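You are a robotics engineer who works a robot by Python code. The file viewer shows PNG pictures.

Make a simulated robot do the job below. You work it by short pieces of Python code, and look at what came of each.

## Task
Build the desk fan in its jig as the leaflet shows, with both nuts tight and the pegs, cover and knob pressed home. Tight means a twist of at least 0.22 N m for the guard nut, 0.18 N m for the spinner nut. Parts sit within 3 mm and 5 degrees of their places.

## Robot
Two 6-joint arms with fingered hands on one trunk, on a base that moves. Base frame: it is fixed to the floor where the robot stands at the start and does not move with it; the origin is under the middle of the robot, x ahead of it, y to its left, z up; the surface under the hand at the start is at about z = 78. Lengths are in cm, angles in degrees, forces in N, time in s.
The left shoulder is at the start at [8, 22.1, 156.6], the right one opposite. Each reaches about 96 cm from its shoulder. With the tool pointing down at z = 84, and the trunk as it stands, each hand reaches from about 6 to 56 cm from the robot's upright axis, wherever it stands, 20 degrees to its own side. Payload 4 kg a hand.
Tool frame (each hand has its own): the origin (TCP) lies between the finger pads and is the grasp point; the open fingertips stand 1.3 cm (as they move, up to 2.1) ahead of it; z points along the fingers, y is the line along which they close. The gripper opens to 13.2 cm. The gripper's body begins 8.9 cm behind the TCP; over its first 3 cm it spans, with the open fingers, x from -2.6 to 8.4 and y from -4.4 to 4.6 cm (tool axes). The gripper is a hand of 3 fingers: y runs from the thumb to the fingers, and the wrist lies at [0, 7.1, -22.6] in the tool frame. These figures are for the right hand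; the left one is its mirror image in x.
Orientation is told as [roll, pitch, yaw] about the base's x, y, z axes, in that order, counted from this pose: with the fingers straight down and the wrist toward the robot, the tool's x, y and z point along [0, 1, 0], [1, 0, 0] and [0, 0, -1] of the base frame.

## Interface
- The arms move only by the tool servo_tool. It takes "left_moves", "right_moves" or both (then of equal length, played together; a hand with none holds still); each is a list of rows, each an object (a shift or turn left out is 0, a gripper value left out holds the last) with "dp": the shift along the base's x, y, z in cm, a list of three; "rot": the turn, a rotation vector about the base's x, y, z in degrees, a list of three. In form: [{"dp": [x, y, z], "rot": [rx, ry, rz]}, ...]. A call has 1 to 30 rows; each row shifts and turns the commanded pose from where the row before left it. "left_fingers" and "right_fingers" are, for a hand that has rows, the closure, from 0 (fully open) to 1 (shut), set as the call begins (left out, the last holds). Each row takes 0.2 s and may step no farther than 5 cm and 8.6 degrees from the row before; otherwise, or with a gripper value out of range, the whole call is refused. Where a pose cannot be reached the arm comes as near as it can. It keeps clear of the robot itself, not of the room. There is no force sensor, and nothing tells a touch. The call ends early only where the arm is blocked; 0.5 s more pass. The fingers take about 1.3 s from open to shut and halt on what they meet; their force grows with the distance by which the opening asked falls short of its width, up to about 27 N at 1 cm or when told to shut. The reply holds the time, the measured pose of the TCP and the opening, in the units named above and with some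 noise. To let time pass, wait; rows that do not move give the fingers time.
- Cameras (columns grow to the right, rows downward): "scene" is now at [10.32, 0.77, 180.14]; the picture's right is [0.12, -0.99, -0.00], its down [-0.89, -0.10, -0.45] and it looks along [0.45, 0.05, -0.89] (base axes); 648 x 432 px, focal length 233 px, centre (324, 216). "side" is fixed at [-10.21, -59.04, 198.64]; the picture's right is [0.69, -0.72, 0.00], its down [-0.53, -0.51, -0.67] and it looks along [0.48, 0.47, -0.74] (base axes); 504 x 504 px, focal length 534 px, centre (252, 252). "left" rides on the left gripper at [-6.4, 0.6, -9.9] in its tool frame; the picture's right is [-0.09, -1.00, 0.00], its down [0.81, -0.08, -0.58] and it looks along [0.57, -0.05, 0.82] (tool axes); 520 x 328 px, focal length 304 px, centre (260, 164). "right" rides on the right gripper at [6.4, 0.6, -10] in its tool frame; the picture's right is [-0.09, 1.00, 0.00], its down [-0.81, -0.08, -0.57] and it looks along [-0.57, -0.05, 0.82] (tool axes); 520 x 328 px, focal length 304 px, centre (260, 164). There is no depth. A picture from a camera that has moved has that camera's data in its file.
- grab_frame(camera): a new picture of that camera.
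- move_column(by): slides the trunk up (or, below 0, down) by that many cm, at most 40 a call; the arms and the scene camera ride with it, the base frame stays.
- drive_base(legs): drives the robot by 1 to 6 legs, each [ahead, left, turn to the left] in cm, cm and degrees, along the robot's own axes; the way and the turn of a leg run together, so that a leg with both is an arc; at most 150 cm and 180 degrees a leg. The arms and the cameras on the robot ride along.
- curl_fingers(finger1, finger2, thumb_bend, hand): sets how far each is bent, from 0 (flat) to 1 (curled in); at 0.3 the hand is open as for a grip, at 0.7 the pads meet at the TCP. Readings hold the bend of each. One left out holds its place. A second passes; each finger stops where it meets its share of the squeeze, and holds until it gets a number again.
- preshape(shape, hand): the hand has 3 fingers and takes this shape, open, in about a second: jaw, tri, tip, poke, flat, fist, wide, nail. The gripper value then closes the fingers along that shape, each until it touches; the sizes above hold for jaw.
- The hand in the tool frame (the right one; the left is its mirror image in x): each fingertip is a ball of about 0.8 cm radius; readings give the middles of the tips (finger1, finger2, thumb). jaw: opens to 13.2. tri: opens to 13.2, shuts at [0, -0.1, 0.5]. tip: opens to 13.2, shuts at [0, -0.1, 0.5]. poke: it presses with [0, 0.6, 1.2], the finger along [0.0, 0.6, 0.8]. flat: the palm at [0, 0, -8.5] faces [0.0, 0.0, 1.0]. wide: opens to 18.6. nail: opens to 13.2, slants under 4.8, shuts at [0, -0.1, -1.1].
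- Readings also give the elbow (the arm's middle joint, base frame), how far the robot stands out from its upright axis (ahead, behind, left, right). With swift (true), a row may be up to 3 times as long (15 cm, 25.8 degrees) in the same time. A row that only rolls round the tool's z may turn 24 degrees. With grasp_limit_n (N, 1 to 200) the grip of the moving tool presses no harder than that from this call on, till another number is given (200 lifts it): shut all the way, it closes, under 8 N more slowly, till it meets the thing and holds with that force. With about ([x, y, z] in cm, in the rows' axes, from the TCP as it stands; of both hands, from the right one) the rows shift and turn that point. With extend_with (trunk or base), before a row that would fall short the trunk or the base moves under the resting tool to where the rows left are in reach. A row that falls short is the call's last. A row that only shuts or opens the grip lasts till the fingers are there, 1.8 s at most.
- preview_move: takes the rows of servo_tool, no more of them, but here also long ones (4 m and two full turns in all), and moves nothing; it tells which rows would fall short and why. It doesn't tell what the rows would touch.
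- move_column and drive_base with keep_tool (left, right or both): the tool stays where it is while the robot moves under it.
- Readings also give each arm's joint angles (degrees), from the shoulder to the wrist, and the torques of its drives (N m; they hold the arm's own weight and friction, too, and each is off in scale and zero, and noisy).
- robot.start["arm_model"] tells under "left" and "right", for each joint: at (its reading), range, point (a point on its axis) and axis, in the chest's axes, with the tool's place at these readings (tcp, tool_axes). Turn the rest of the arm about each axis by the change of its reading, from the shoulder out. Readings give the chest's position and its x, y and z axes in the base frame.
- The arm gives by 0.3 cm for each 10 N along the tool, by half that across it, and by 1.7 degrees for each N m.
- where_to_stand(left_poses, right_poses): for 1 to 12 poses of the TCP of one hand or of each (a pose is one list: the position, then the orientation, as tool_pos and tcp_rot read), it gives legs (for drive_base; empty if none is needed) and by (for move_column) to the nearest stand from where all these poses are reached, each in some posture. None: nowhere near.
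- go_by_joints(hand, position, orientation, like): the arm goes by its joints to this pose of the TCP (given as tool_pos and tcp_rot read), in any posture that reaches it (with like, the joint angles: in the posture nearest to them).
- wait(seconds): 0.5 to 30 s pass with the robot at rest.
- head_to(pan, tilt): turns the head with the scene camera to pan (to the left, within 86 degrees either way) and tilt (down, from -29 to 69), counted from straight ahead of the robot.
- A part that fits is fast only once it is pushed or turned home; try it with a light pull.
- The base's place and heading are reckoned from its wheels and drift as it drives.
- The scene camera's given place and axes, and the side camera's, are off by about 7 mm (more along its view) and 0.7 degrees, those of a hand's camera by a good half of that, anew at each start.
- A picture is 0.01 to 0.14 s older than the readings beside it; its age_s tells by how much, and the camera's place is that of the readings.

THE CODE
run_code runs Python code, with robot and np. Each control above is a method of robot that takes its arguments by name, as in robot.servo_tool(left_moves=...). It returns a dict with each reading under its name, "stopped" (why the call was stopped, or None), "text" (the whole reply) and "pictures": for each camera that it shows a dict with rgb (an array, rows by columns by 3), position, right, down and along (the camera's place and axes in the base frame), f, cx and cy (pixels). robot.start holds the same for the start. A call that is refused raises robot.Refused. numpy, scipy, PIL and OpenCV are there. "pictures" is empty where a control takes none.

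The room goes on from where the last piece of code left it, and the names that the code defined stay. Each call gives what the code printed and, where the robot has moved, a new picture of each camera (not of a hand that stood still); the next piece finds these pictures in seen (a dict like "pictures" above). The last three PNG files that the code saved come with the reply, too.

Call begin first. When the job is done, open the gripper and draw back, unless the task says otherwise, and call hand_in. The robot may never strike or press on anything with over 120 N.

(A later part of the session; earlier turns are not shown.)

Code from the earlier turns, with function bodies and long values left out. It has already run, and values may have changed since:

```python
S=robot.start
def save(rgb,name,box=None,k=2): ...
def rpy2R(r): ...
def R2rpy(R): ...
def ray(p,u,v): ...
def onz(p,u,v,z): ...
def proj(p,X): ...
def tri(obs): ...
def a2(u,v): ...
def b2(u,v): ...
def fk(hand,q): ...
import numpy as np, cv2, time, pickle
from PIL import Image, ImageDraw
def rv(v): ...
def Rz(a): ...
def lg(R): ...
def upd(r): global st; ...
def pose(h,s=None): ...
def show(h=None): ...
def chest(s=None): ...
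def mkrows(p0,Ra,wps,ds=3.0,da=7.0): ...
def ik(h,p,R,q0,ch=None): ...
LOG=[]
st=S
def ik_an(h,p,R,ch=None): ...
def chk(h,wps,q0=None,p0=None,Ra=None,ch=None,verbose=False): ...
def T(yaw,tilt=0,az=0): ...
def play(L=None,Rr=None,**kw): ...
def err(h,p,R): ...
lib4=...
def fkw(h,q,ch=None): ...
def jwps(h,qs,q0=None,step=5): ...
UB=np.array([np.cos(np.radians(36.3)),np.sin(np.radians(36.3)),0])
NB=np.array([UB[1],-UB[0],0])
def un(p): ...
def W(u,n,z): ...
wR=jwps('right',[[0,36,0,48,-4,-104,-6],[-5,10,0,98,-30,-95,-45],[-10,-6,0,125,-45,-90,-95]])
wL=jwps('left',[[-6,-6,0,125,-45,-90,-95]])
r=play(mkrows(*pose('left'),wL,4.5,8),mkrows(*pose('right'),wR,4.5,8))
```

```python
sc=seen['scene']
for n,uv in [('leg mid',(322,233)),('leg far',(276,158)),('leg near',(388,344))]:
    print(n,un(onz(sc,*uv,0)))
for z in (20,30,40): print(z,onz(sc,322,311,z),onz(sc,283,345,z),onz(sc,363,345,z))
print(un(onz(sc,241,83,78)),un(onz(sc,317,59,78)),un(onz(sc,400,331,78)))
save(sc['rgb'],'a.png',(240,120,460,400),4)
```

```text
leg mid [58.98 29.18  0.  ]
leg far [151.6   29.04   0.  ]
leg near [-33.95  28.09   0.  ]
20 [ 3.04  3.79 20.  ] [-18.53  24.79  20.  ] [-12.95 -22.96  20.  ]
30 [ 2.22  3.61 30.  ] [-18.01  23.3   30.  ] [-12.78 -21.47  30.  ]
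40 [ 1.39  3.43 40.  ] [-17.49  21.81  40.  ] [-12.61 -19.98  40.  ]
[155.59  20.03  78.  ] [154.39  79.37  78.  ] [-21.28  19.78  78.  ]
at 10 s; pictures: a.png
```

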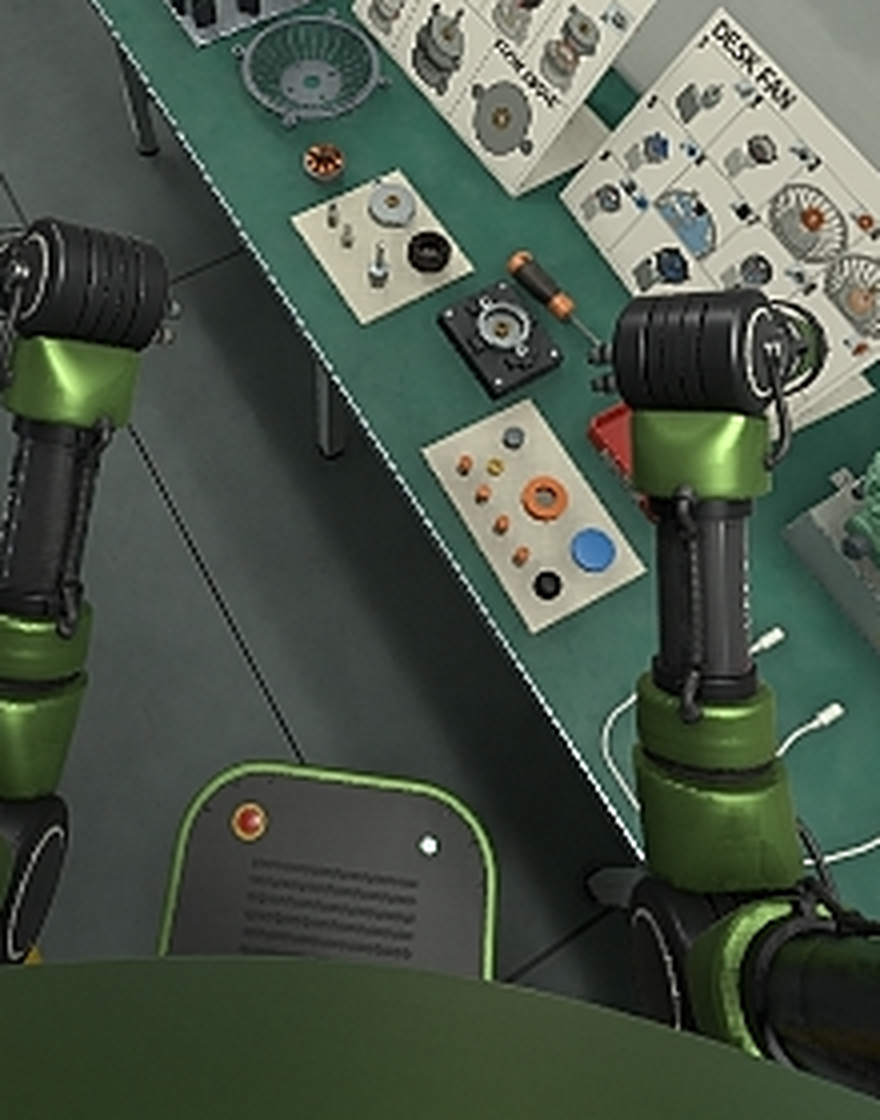

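```python
lib5=r'''
HB=-53.7
def drive_to(u,n,hd=HB,turn_first=True,**kw):
    x,y,a=st['robot x, y, heading']; d=W(u,n,0)[:2]-[x,y]
    legs=[]
    da=hd-a
    if abs(da)>0.7 and turn_first: legs.append([0,0,da]); a=hd
    c,s=np.cos(np.radians(a)),np.sin(np.radians(a))
    legs.append([c*d[0]+s*d[1],-s*d[0]+c*d[1],0])
    if abs(da)>0.7 and not turn_first: legs.append([0,0,da])
    r=upd(robot.drive_base(legs=[[float(v) for v in l] for l in legs],**kw))
    x,y,a=st['robot x, y, heading']; print('base u,n',un([x,y,0])[:2],a)
    return r
def TB(yaw,tilt=0,az=0): return Rz(HB)@T(yaw,tilt,az)
'''
exec(lib5)
r=drive_to(38,-8)
r=upd(robot.head_to(pan=0,tilt=60))
show()
```

```text
base u,n [ 38.82 -10.4 ] -52.2
left pos [77.26, 8.69, 112.7] rot [25.4, 6.0, -149.2] open 13.18 q [-5.4, -6.4, 0.0, 125.8, -44.5, -90.0, -95.7] tq [0.91, 6.1, 1.14, 9.14, -0.63, 0.53, 0.15]
right pos [37.27, -22.86, 113.07] rot [-25.5, 6.0, 49.0] open 13.16 q [-9.8, -6.1, 0.0, 125.9, -44.8, -90.4, -95.7] tq [-0.31, 6.88, 0.04, 8.4, -0.42, 0.39, 0.16]
t 17.0 base [25.15, 31.38, -52.2] chest [25.31, 31.46, 156.51]
at 17 s; pictures: scene, right, left, side
```

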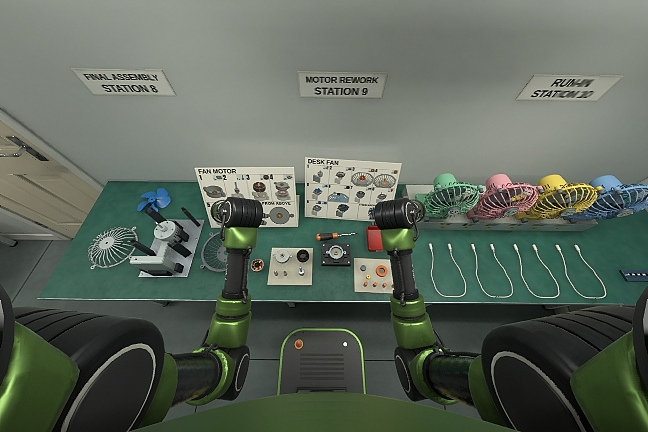

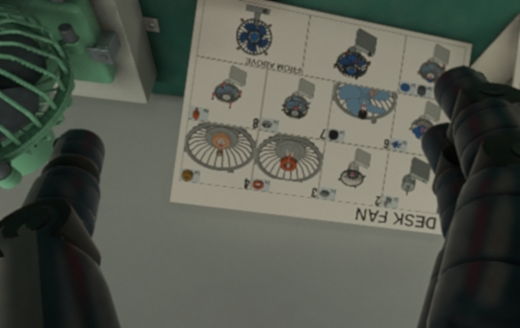

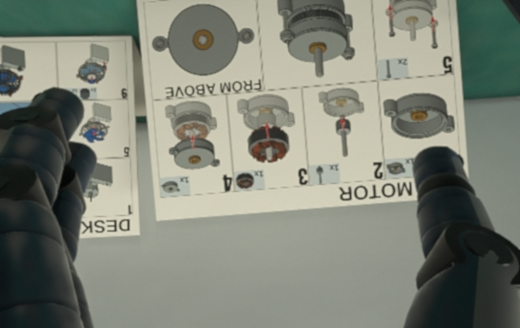

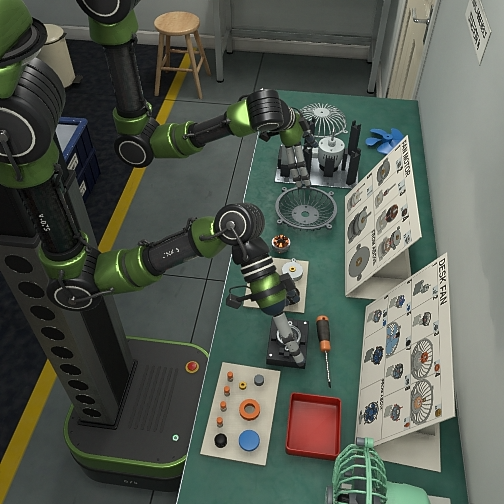

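```python
sc=seen['scene'];rc=seen['right']
TR,e=tri([(sc,402,163),(rc,170,202)]);print(un(TR),e)
BL,e=tri([(sc,305,217),(rc,472,44)]);print(un(BL),e)
print(un(rc['position']))
save(np.rot90(rc['rgb'],2),'a.png',(30,80,370,328),4)
save(sc['rgb'],'b.png',(80,150,420,310),4)
```

```text
[  7.61  70.83 104.38] [[-0.3, 0.0], [-0.9, 0.2]]
[50.58 58.75 76.89] [[0.1, -0.5], [1.2, -1.8]]
[ 15.53  30.63 119.06]
at 17 s; pictures: a.png, b.png
```

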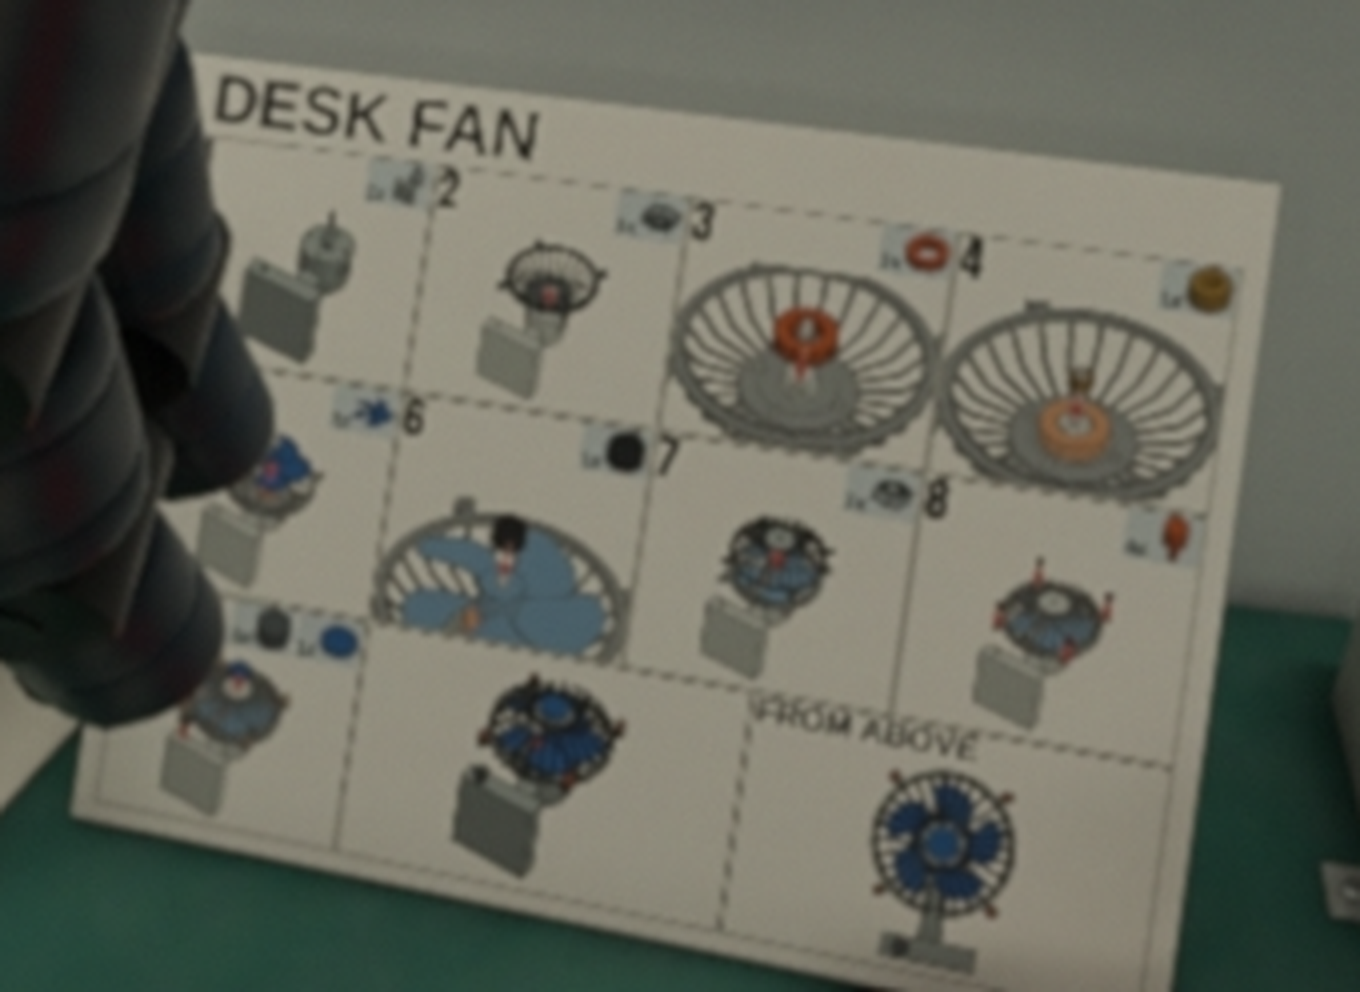

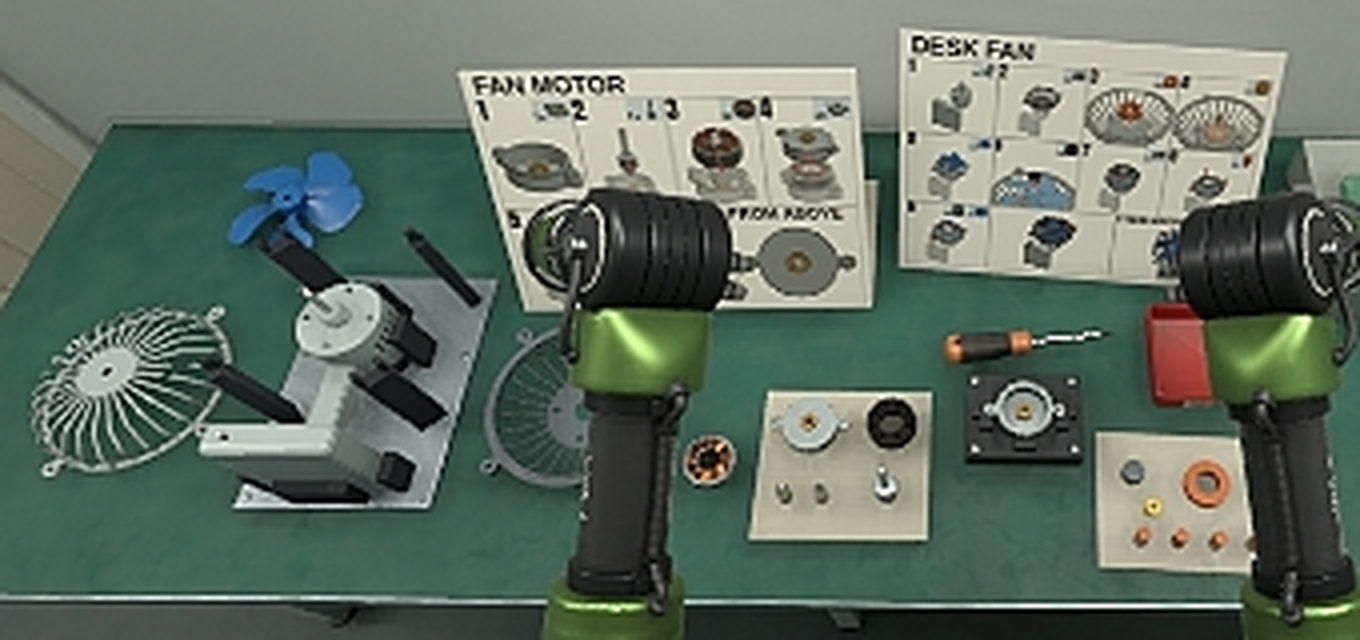

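```python
lib6=r'''
CAMP={'right':np.array([6.4,0.6,-10.]),'left':np.array([-6.4,0.6,-9.9])}
CAMA={'right':np.array([-0.57,-0.05,0.82]),'left':np.array([0.57,-0.05,0.82])}
def lookpose(h,target,dist,R):
    a=R@CAMA[h]; a/=np.linalg.norm(a)
    return np.asarray(target)-a*dist-R@CAMP[h]
def go(h,wps,ds=3.0,da=7.0,check=True,**kw):
    if check:
        c=chk(h,wps)
        if c[0]>0.15: raise RuntimeError('unreachable %s'%(c,))
    rows=mkrows(*pose(h),wps,ds,da)
    r=play(L=rows,**kw) if h=='left' else play(Rr=rows,**kw)
    if 'out of reach' in r['text'] or 'blocked' in r['text']: print([l for l in r['text'].split('\n') if 'reach' in l or 'block' in l])
    return r
def grab(c,n=1):
    ps=[robot.grab_frame(camera=c)['pictures'][c] for _ in range(n)]
    p=dict(ps[-1]); 
    if n>1:
        p['rgb']=np.mean([q['rgb'].astype(float) for q in ps],0)
        for k in ('position','right','down','along'): p[k]=np.mean([q[k] for q in ps],0)
    return p
def sv(p,name,box=None,k=2,rot=0,gain=1.0,gam=1.0):
    a=np.asarray(p['rgb'] if isinstance(p,dict) else p).astype(float)
    a=255*np.clip(a*gain/255,0,1)**gam
    if box: a=a[box[1]:box[3],box[0]:box[2]]
    a=cv2.resize(a,None,fx=k,fy=k,interpolation=cv2.INTER_CUBIC)
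    Image.fromarray(np.clip(np.rot90(a,rot),0,255).astype(np.uint8)).save(name)
'''
exec(lib6)
Rl=TB(90,27)
def leaf(u,f): return W(u,58+13.5*f,78+26.5*f)
tg=[(19,0.72),(40,0.72),(40,0.3),(19,0.3)]
ps=[lookpose('right',leaf(*t),20,Rl) for t in tg]
for p in ps: print(un(p))
print(chk('right',[(p,Rl) for p in ps]))
pics=[]
for i,p in enumerate(ps[:2]):
    go('right',[(p,Rl)]); pics.append(grab('right',3)); sv(pics[-1],f'l{i}.png',k=3,rot=2,gain=1.4)
```

```text
[ 19.4   60.36 100.51]
[ 40.4   60.36 100.51]
[40.4  54.69 89.38]
[19.4  54.69 89.38]
(np.float64(3.74), np.float64(0.0), array([-12.,  46.,   0.,   2., -60., -62., -28.]))
at 21 s; pictures: scene, right, side, l0.png, l1.png
```

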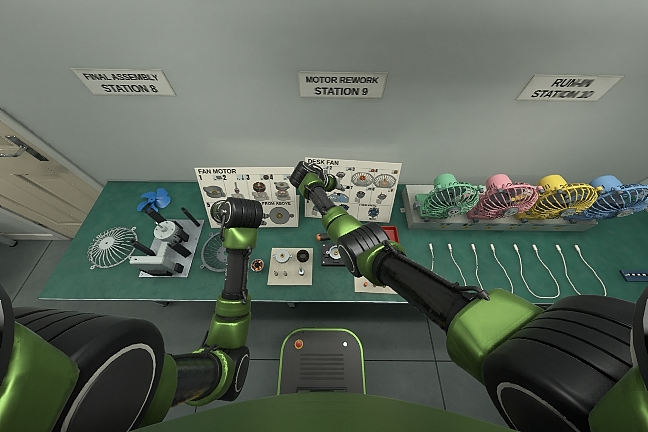

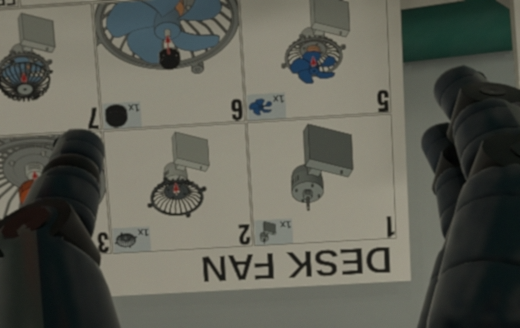

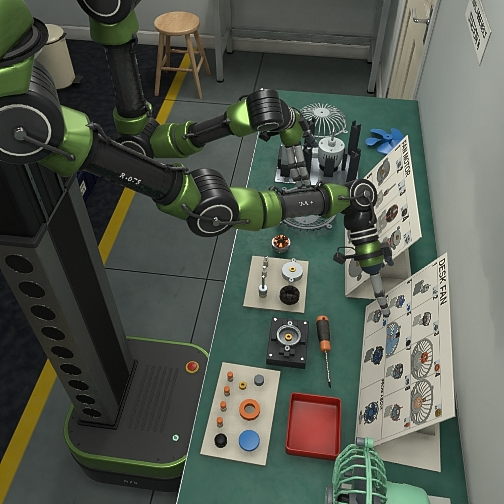

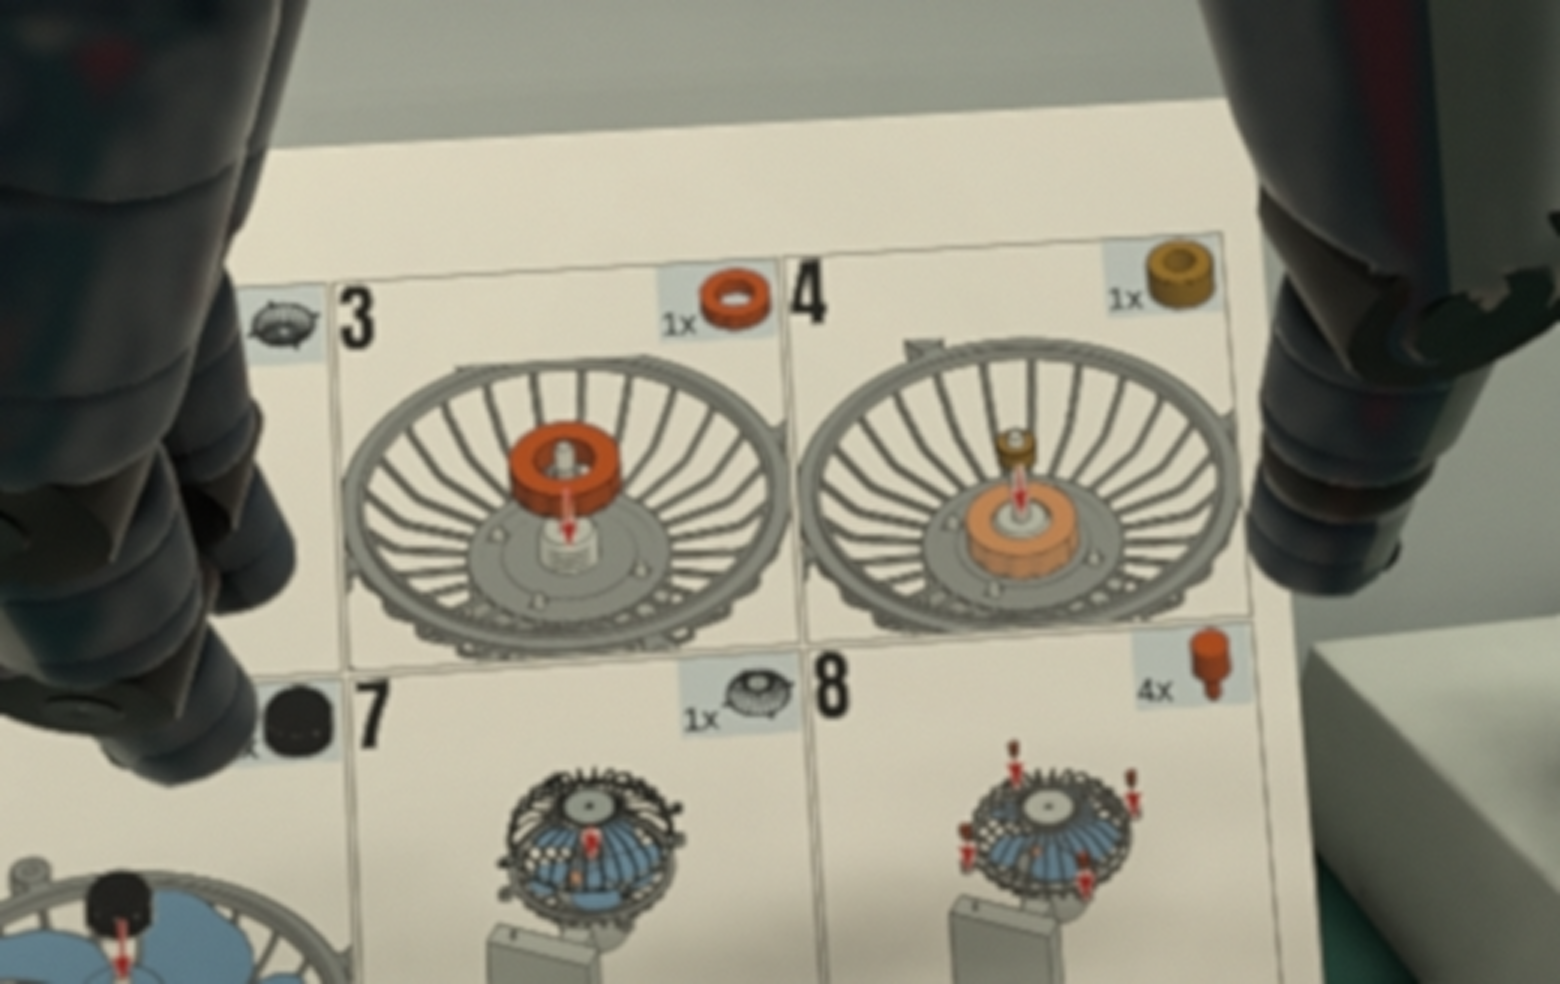

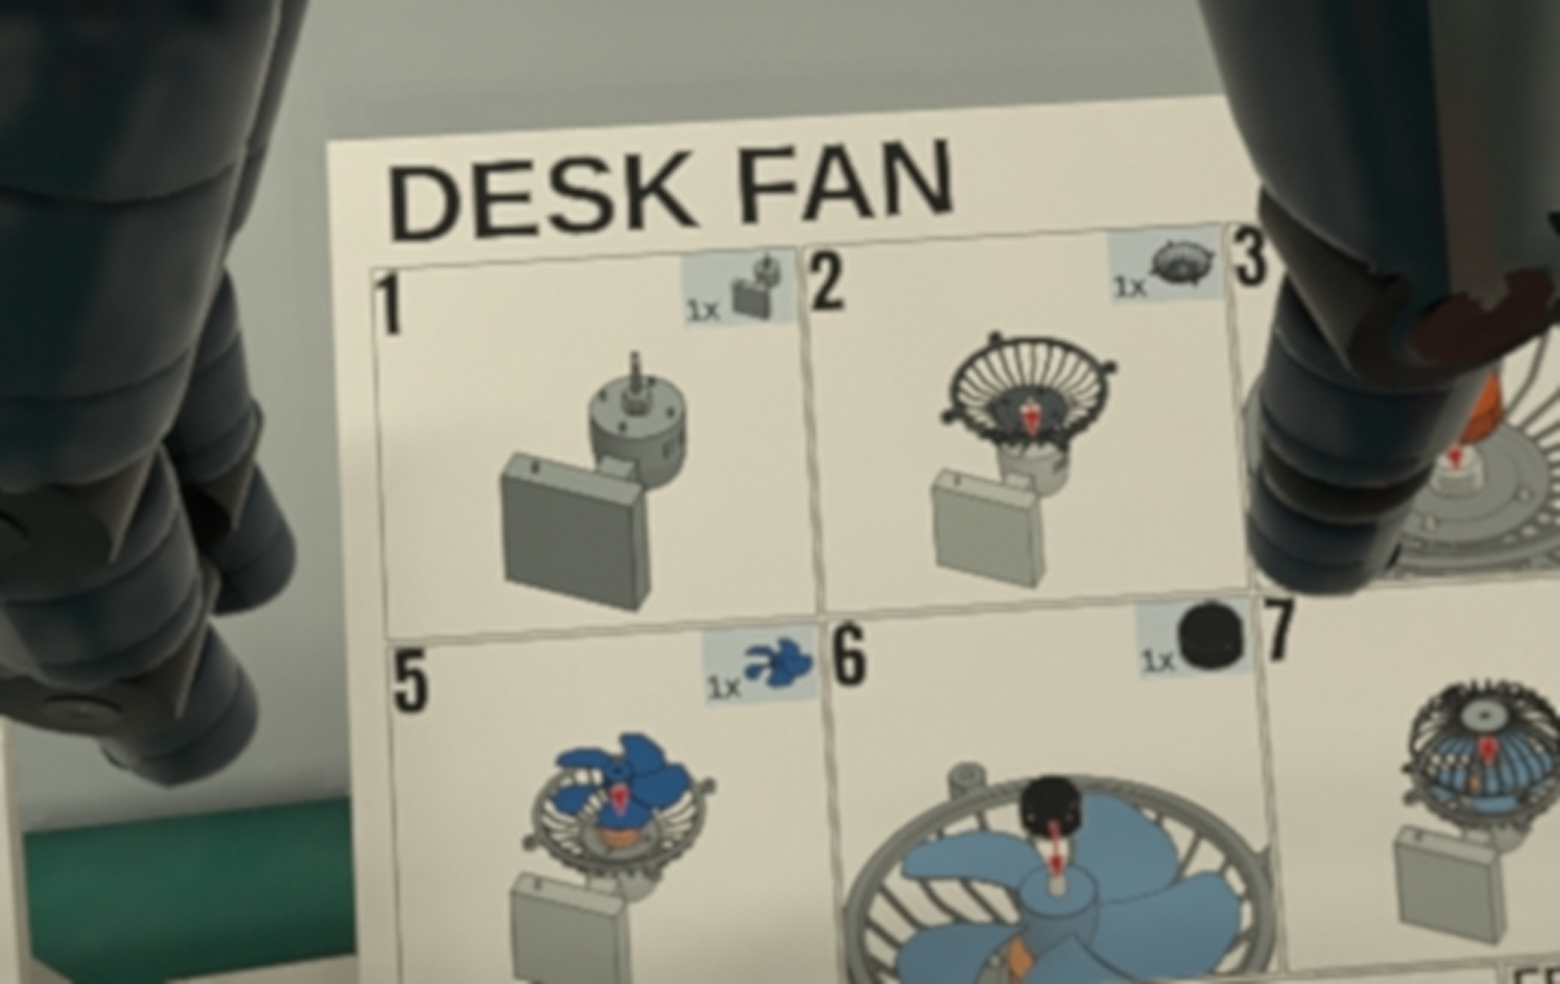

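```python
r=upd(robot.move_column(by=-6)) if False else None
Rl=TB(90,12)
ps=[lookpose('right',leaf(*t),19,Rl) for t in [(38,0.3),(20,0.3)]]
for p in ps: print(un(p))
print(chk('right',[(p,Rl) for p in ps]))
for i,p in enumerate(ps):
    go('right',[(p,Rl)]); pics.append(grab('right',3)); sv(pics[-1],f'l{i+2}.png',k=3,rot=2,gain=1.4)
```

```text
[38.35 56.56 90.49]
[20.35 56.56 90.49]
(np.float64(2.14), np.float64(10.1), array([ -9.,  34.,   0.,  37., -44., -73., -61.]))
Traceback (most recent call last):
  File "code15", line 8, in <module>
    go('right',[(p,Rl)]); pics.append(grab('right',3)); sv(pics[-1],f'l{i+2}.png',k=3,rot=2,gain=1.4)
    ~~^^^^^^^^^^^^^^^^^^
RuntimeError: unreachable (np.float64(2.14), np.float64(10.1), array([-26.,  47.,   0.,  12., -42., -71., -40.]))
at 21 s; pictures: none, as the robot has not moved
```

```python
p,R=pose('right')
go('right',[(p-NB*8+[0,0,6],R)])
upd(robot.move_column(by=-8))
print(chk('right',[(p,Rl) for p in ps]))
for i,p in enumerate(ps):
    go('right',[(p,Rl)]); pics.append(grab('right',3)); sv(pics[-1],f'l{i+2}.png',k=3,rot=2,gain=1.4)
```

```text
(np.float64(0.0), np.float64(15.3), array([ -9.,  28.,   0.,  61., -41., -87., -73.]))
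at 28 s; pictures: scene, right, left, side, l2.png, l3.png
```

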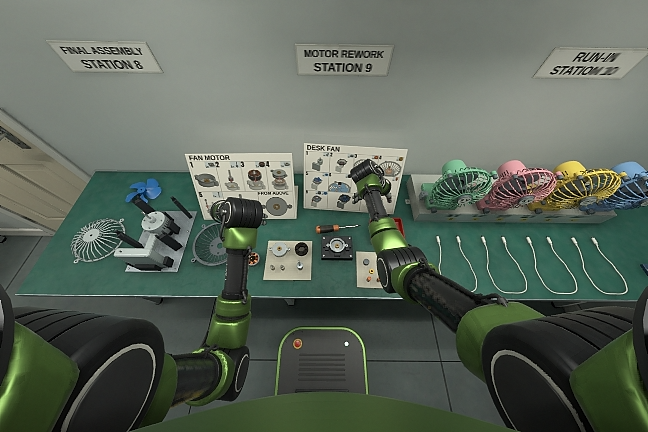

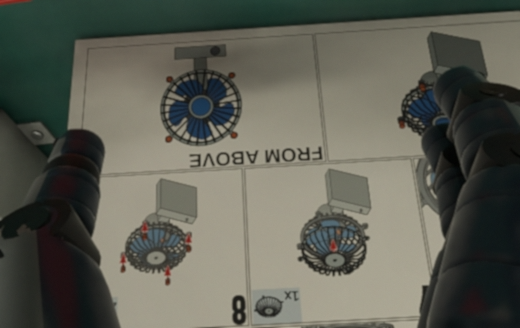

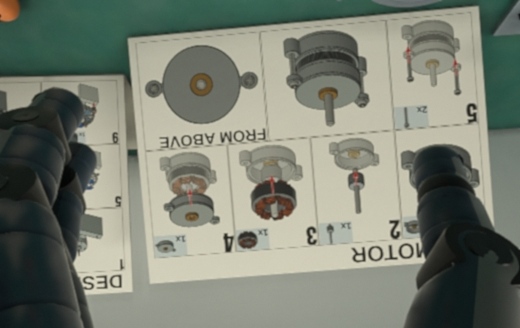

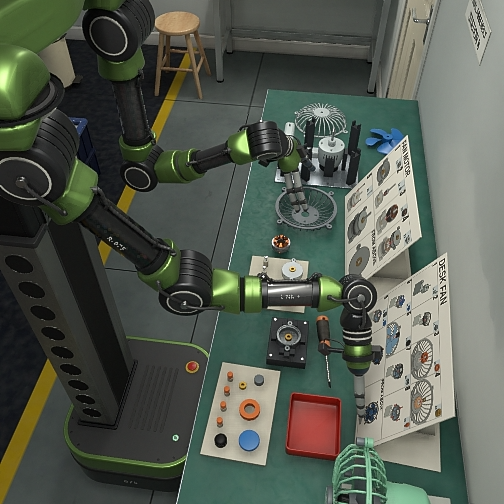

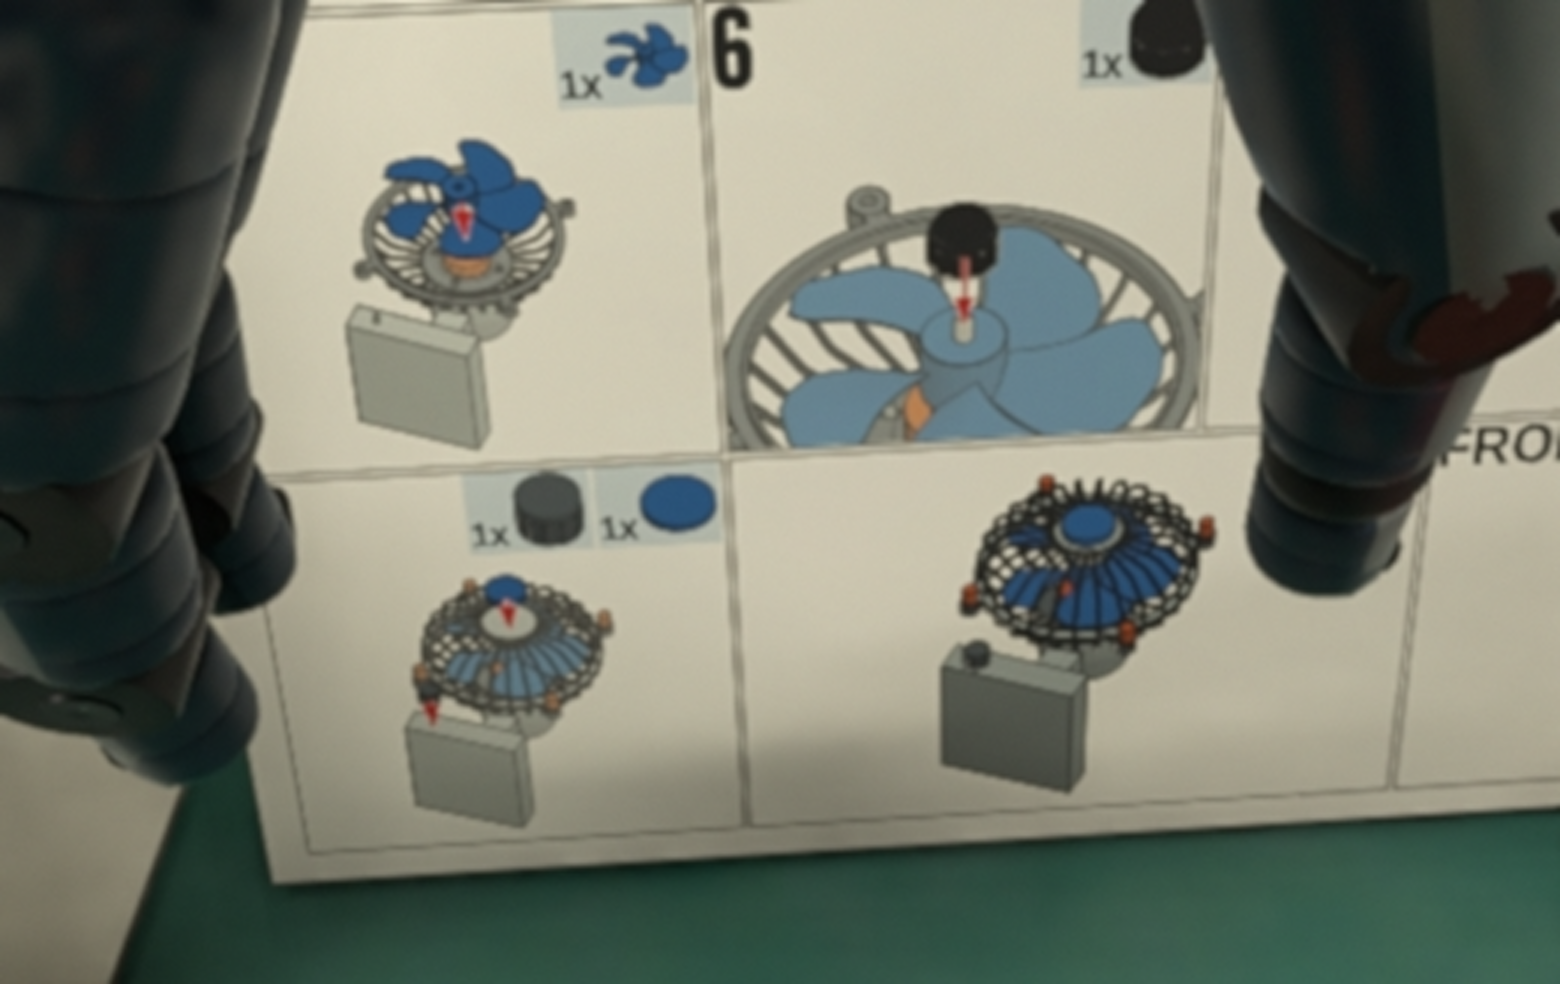

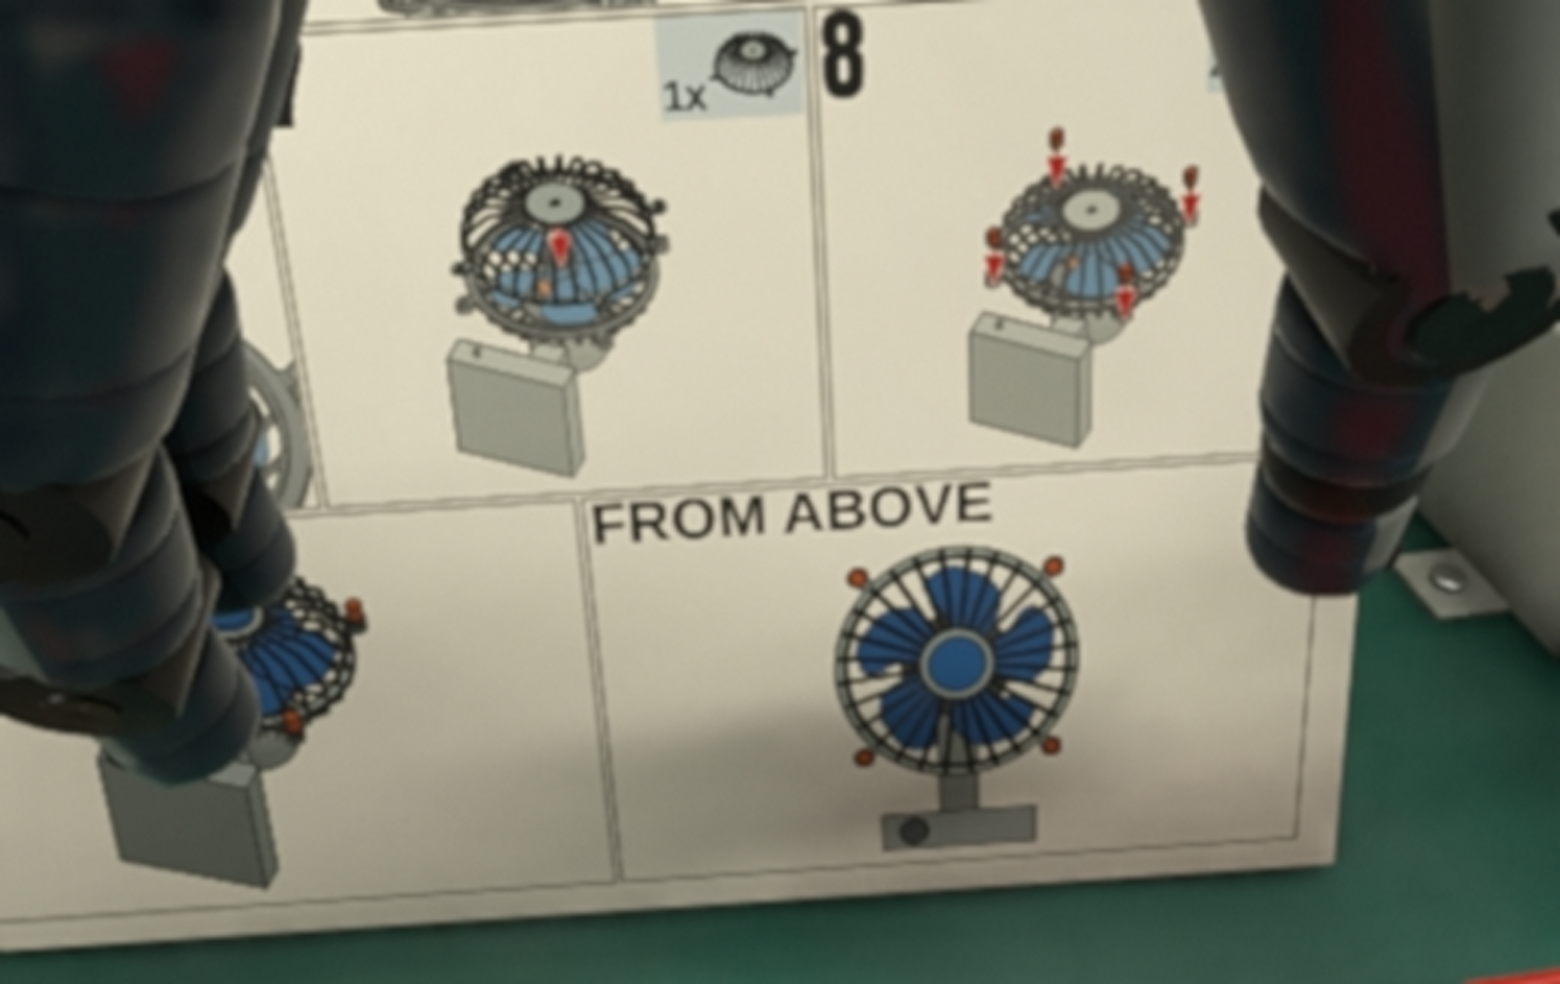

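```python
p,R=pose('right')
go('right',[(p-NB*10+[0,0,10],TB(90,20))])
ps_=[robot.grab_frame(camera='right')['pictures']['right'] for _ in range(4)]
for q in ps_: print(q['position'],q['along'],q['right'],q.get('age_s'),q['f'])
print(np.std(ps_[0]['rgb'].astype(float)-ps_[1]['rgb'])/1.41)
for i in range(4):
    upd(robot.wait(seconds=0.5)); print(st['right_tool_pos'],st['right_tcp_rot'],st['right_joint angles'],st['right_joint torques'],st['right_opening'],st['right_fingertips'])
p,R=pose('right'); print(R.T@(np.array(ps_[0]['position'])-p), R.T@ps_[0]['along'],R.T@ps_[0]['right'])
```

```text
[ 38.62 -18.26 107.65] [ 0.44 -0.69 -0.58] [0.85 0.52 0.03] 0.08 304.5
[ 38.62 -18.26 107.65] [ 0.44 -0.69 -0.58] [0.85 0.52 0.03] 0.08 304.5
[ 38.62 -18.26 107.65] [ 0.44 -0.69 -0.58] [0.85 0.52 0.03] 0.08 304.5
[ 38.62 -18.26 107.65] [ 0.44 -0.69 -0.58] [0.85 0.52 0.03] 0.08 304.5
4.114148413364569
[43.88, -25.88, 100.44] [-19.9, -0.1, 36.3] [-12.0, 8.2, 0.0, 104.7, -44.2, -100.6, -82.6] [-0.13, 11.71, 0.13, 8.15, -0.38, 0.24, 0.18] 13.16 [[1.29, 7.38, 0.44], [-1.31, 7.46, 0.44], [0.03, -7.42, 0.41]]
[43.91, -25.9, 100.43] [-19.8, -0.1, 36.3] [-12.0, 8.2, 0.0, 104.7, -44.2, -100.6, -82.6] [-0.13, 11.36, -0.09, 8.53, -0.44, 0.17, 0.19] 13.16 [[1.29, 7.38, 0.44], [-1.31, 7.46, 0.44], [0.03, -7.42, 0.41]]
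[43.91, -25.9, 100.42] [-19.8, -0.1, 36.3] [-12.0, 8.2, 0.0, 104.7, -44.2, -100.6, -82.6] [0.09, 11.47, -0.08, 8.34, -0.43, 0.18, 0.18] 13.16 [[1.29, 7.38, 0.44], [-1.31, 7.46, 0.44], [0.03, -7.42, 0.41]]
[43.91, -25.9, 100.42] [-19.8, -0.1, 36.3] [-12.0, 8.2, 0.0, 104.7, -44.2, -100.6, -82.6] [-0.17, 11.47, 0.18, 8.16, -0.47, 0.17, 0.16] 13.16 [[1.29, 7.38, 0.44], [-1.31, 7.46, 0.44], [0.03, -7.42, 0.41]]
[ 6.29  0.27 -9.95] [-0.57 -0.05  0.82] [-0.09  1.   -0.  ]
at 32 s; pictures: scene, right, side
```

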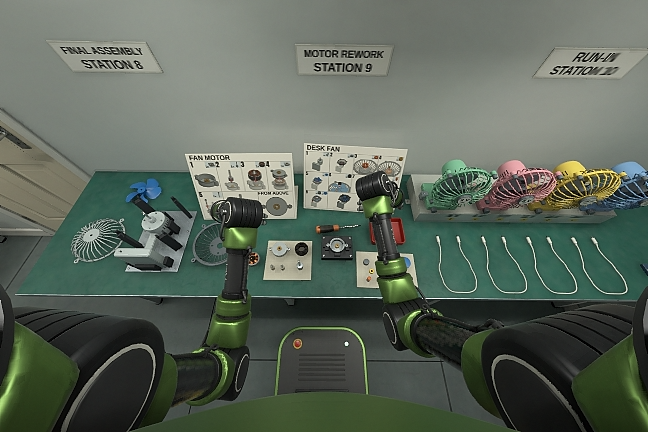

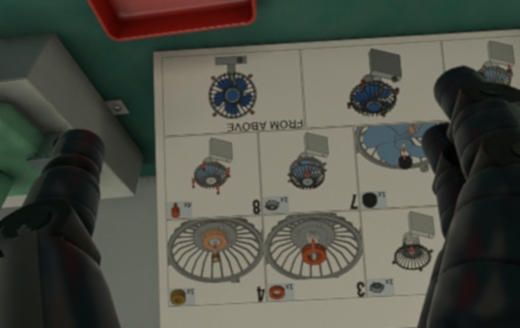

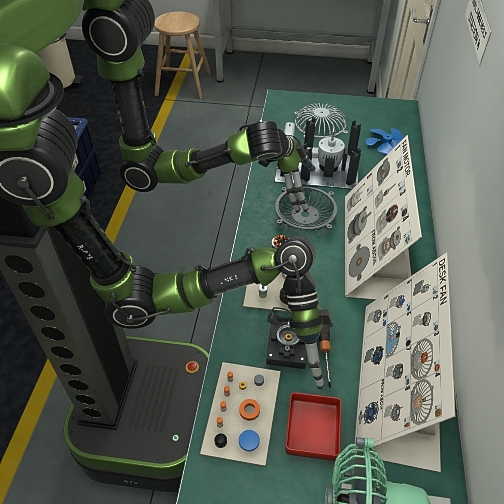

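```python
q=grab('right'); p,R=pose('right'); print(q['position'],R.T@(np.array(q['position'])-p), np.round(R.T@q['along'],4).tolist(),np.round(R.T@q['right'],4).tolist())
q2=grab('right'); d=q['rgb'].astype(float)-q2['rgb']; print(d.mean((0,1)),d.std())
print(np.round(q['along'],5).tolist())
for l in LOG[-6:]: print(l['t'],l['right_tool_pos'],l['right_tcp_rot'])
q=grab('left'); p,R=pose('left'); print(q['position'],R.T@(np.array(q['position'])-p), np.round(R.T@q['along'],4).tolist(),np.round(R.T@q['right'],4).tolist())
for h in ['left','right']:
    q=S['pictures'][h]; p,R=pose(h,S); print(h,R.T@(np.array(q['position'])-p), np.round(R.T@q['along'],4).tolist(),np.round(R.T@q['right'],4).tolist())
```

```text
[ 38.61 -18.21 107.66] [ 6.33  0.29 -9.97] [-0.5726, -0.0519, 0.8182] [-0.0912, 0.9958, -0.0006]
[6.6  6.66 6.  ] 3.3500882546190445
[0.442, -0.6877, -0.576]
28.4 [49.86, -33.75, 90.24] [-12.0, -0.6, 36.3]
30.0 [43.85, -25.99, 100.4] [-19.9, -0.2, 36.3]
30.5 [43.88, -25.88, 100.44] [-19.9, -0.1, 36.3]
31.0 [43.91, -25.9, 100.43] [-19.8, -0.1, 36.3]
31.5 [43.91, -25.9, 100.42] [-19.8, -0.1, 36.3]
32.0 [43.91, -25.9, 100.42] [-19.8, -0.1, 36.3]
[ 70.91  16.72 110.94] [ -6.56   0.59 -10.04] [0.573, -0.0534, 0.8178] [-0.0924, -0.9958, -0.0002]
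left [-6.41  0.51 -9.97] [0.5729, -0.053, 0.8179] [-0.0926, -0.9956, 0.0003]
right [  6.34   0.65 -10.07] [-0.5713, -0.0508, 0.8192] [-0.0912, 0.9959, -0.0018]
at 32 s; pictures: none, as the robot has not moved
```

```python
lib7=r'''
def shot(h,n=2,settle=0.5):
    if settle: upd(robot.wait(seconds=settle))
    q=grab(h,n); q['tp'],q['tR']=pose(h); q['h']=h; q['q']=np.array(st[h+'_joint angles']); q['ch']=chest(); q['tips']=np.array(st[h+'_fingertips'])
    return q
'''
exec(lib7)
rng=np.random.default_rng(1)
def clear_leaf(h,p,R):
    pts=np.array([[0,8.4,1.3],[0,-8.4,1.3],[0,0,1.3],[2,8,0],[-2,8,0],[0,7,-22],[8.4*(1 if h=='right' else -1),0,-9]])
    X=np.array([un(p+R@a) for a in pts])
    return (58+(np.minimum(X[:,2],105)-78)*0.5-X[:,1]).min(), X[:,2].min()
cands=[]
for yaw,tilt,dist,du,df in [(90,20,30,0,0),(70,25,28,0,0),(55,32,30,3,0),(75,35,32,-4,.1),(95,38,30,0,0),(115,35,28,4,0),(135,30,30,0,-.1),(140,15,30,0,0),(120,12,32,-4,0),(100,5,28,4,-.1),(80,8,30,0,-.1),(105,22,24,0,0),(85,22,36,0,0)]:
    R=TB(yaw,tilt); p=lookpose('right',leaf(29+du,0.5+df),dist,R); cands.append((p,R))
    print(un(p),clear_leaf('right',p,R))
print(chk('right',cands))
```

```text
[ 29.9   49.7  101.31] (np.float64(18.419100537126376), np.float64(100.09002337133155))
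[33.02 51.38 99.32] (np.float64(14.073559672908104), np.float64(96.92390736567249))
[38.88 50.02 99.26] (np.float64(14.565941593457708), np.float64(95.60610677006538))
[ 29.03  47.63 100.79] (np.float64(19.33501830076647), np.float64(98.48100347574677))
[28.96 47.3  96.15] (np.float64(18.111374136663976), np.float64(94.48913130375459))
[29.68 49.94 96.7 ] (np.float64(14.244279459177292), np.float64(93.60257478285091))
[22.07 48.99 97.14] (np.float64(13.706081189658171), np.float64(93.04854309261316))
[ 21.38  53.66 103.4 ] (np.float64(10.690890625438705), np.float64(100.47488093616559))
[ 19.95  50.85 104.9 ] (np.float64(16.020469612544446), np.float64(102.75668956122574))
[ 32.13  52.75 100.68] (np.float64(14.43838313496174), np.float64(99.25799126336895))
[ 31.74  51.09 101.62] (np.float64(15.629327342583402), np.float64(100.12498868141466))
[27.7  54.46 97.53] (np.float64(10.610887524881207), np.float64(95.51430998065133))
[ 31.43  44.49 104.12] (np.float64(24.516567686534252), np.float64(102.64087648489493))
(np.float64(0.9), np.float64(0.0), array([ -27.,   13.,    0.,  104.,  -48., -115.,  -71.]))
at 32 s; pictures: none, as the robot has not moved
```

```python
calR=[]
for p,R in cands:
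    c=chk('right',[(p,R)])
    if c[0]>0.05 or c[1]<2: print('skip',c); continue
    go('right',[(p,R)]); calR.append(shot('right'))
    q=calR[-1]; print(q['tR'].T@(q['position']-q['tp']), err('right',p,R))
ims=[np.clip(q['rgb'],0,255).astype(np.uint8) for q in calR]
while len(ims)%3: ims.append(ims[0]*0)
Image.fromarray(np.vstack([np.hstack(ims[i:i+3]) for i in range(0,len(ims),3)])).save('m.png')
```

```text
[ 6.24  0.58 -9.97] (array([ 0.  , -0.29,  0.01]), array([ 0.5, -0. , -0. ]))
[  6.27   0.8  -10.  ] (array([ 0.08,  0.19, -0.06]), array([-0.18, -0.28,  0.11]))
skip (np.float64(0.0), np.float64(0.3), array([ -31.,   22.,    0.,   83.,  -33., -115.,  -25.]))
[ 6.33  0.63 -9.97] (array([ 0.06, -0.13, -0.02]), array([-0.  ,  0.07,  0.02]))
[ 6.21  0.52 -9.83] (array([-0.18, -0.05,  0.07]), array([-0.26,  0.01, -0.25]))
[ 6.39  0.7  -9.89] (array([-0.17,  0.18, -0.06]), array([-0.02,  0.02,  0.01]))
[  6.52   0.57 -10.06] (array([-0.18, -0.11,  0.1 ]), array([ 0.19, -0.05, -0.  ]))
[ 6.42  0.55 -9.95] (array([ 0.41,  0.05, -0.  ]), array([-0.01,  0.32,  0.25]))
[ 6.39  0.44 -9.87] (array([-0.39, -0.09, -0.14]), array([-0.08,  0.22, -0.16]))
[  6.27   0.54 -10.11] (array([ 0.22, -0.11,  0.16]), array([ 0.08, -0.11,  0.16]))
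skip (np.float64(0.92), np.float64(0.0), array([ -21.,   28.,    0.,   78.,  -41., -115.,  -71.]))
[ 6.33  0.58 -9.87] (array([ 0.  ,  0.09, -0.13]), array([-0.11, -0.19, -0.23]))
skip (np.float64(0.11), np.float64(0.0), array([ -27.,   13.,    0.,  105.,  -48., -115.,  -71.]))
at 49 s; pictures: scene, right, side, m.png
```

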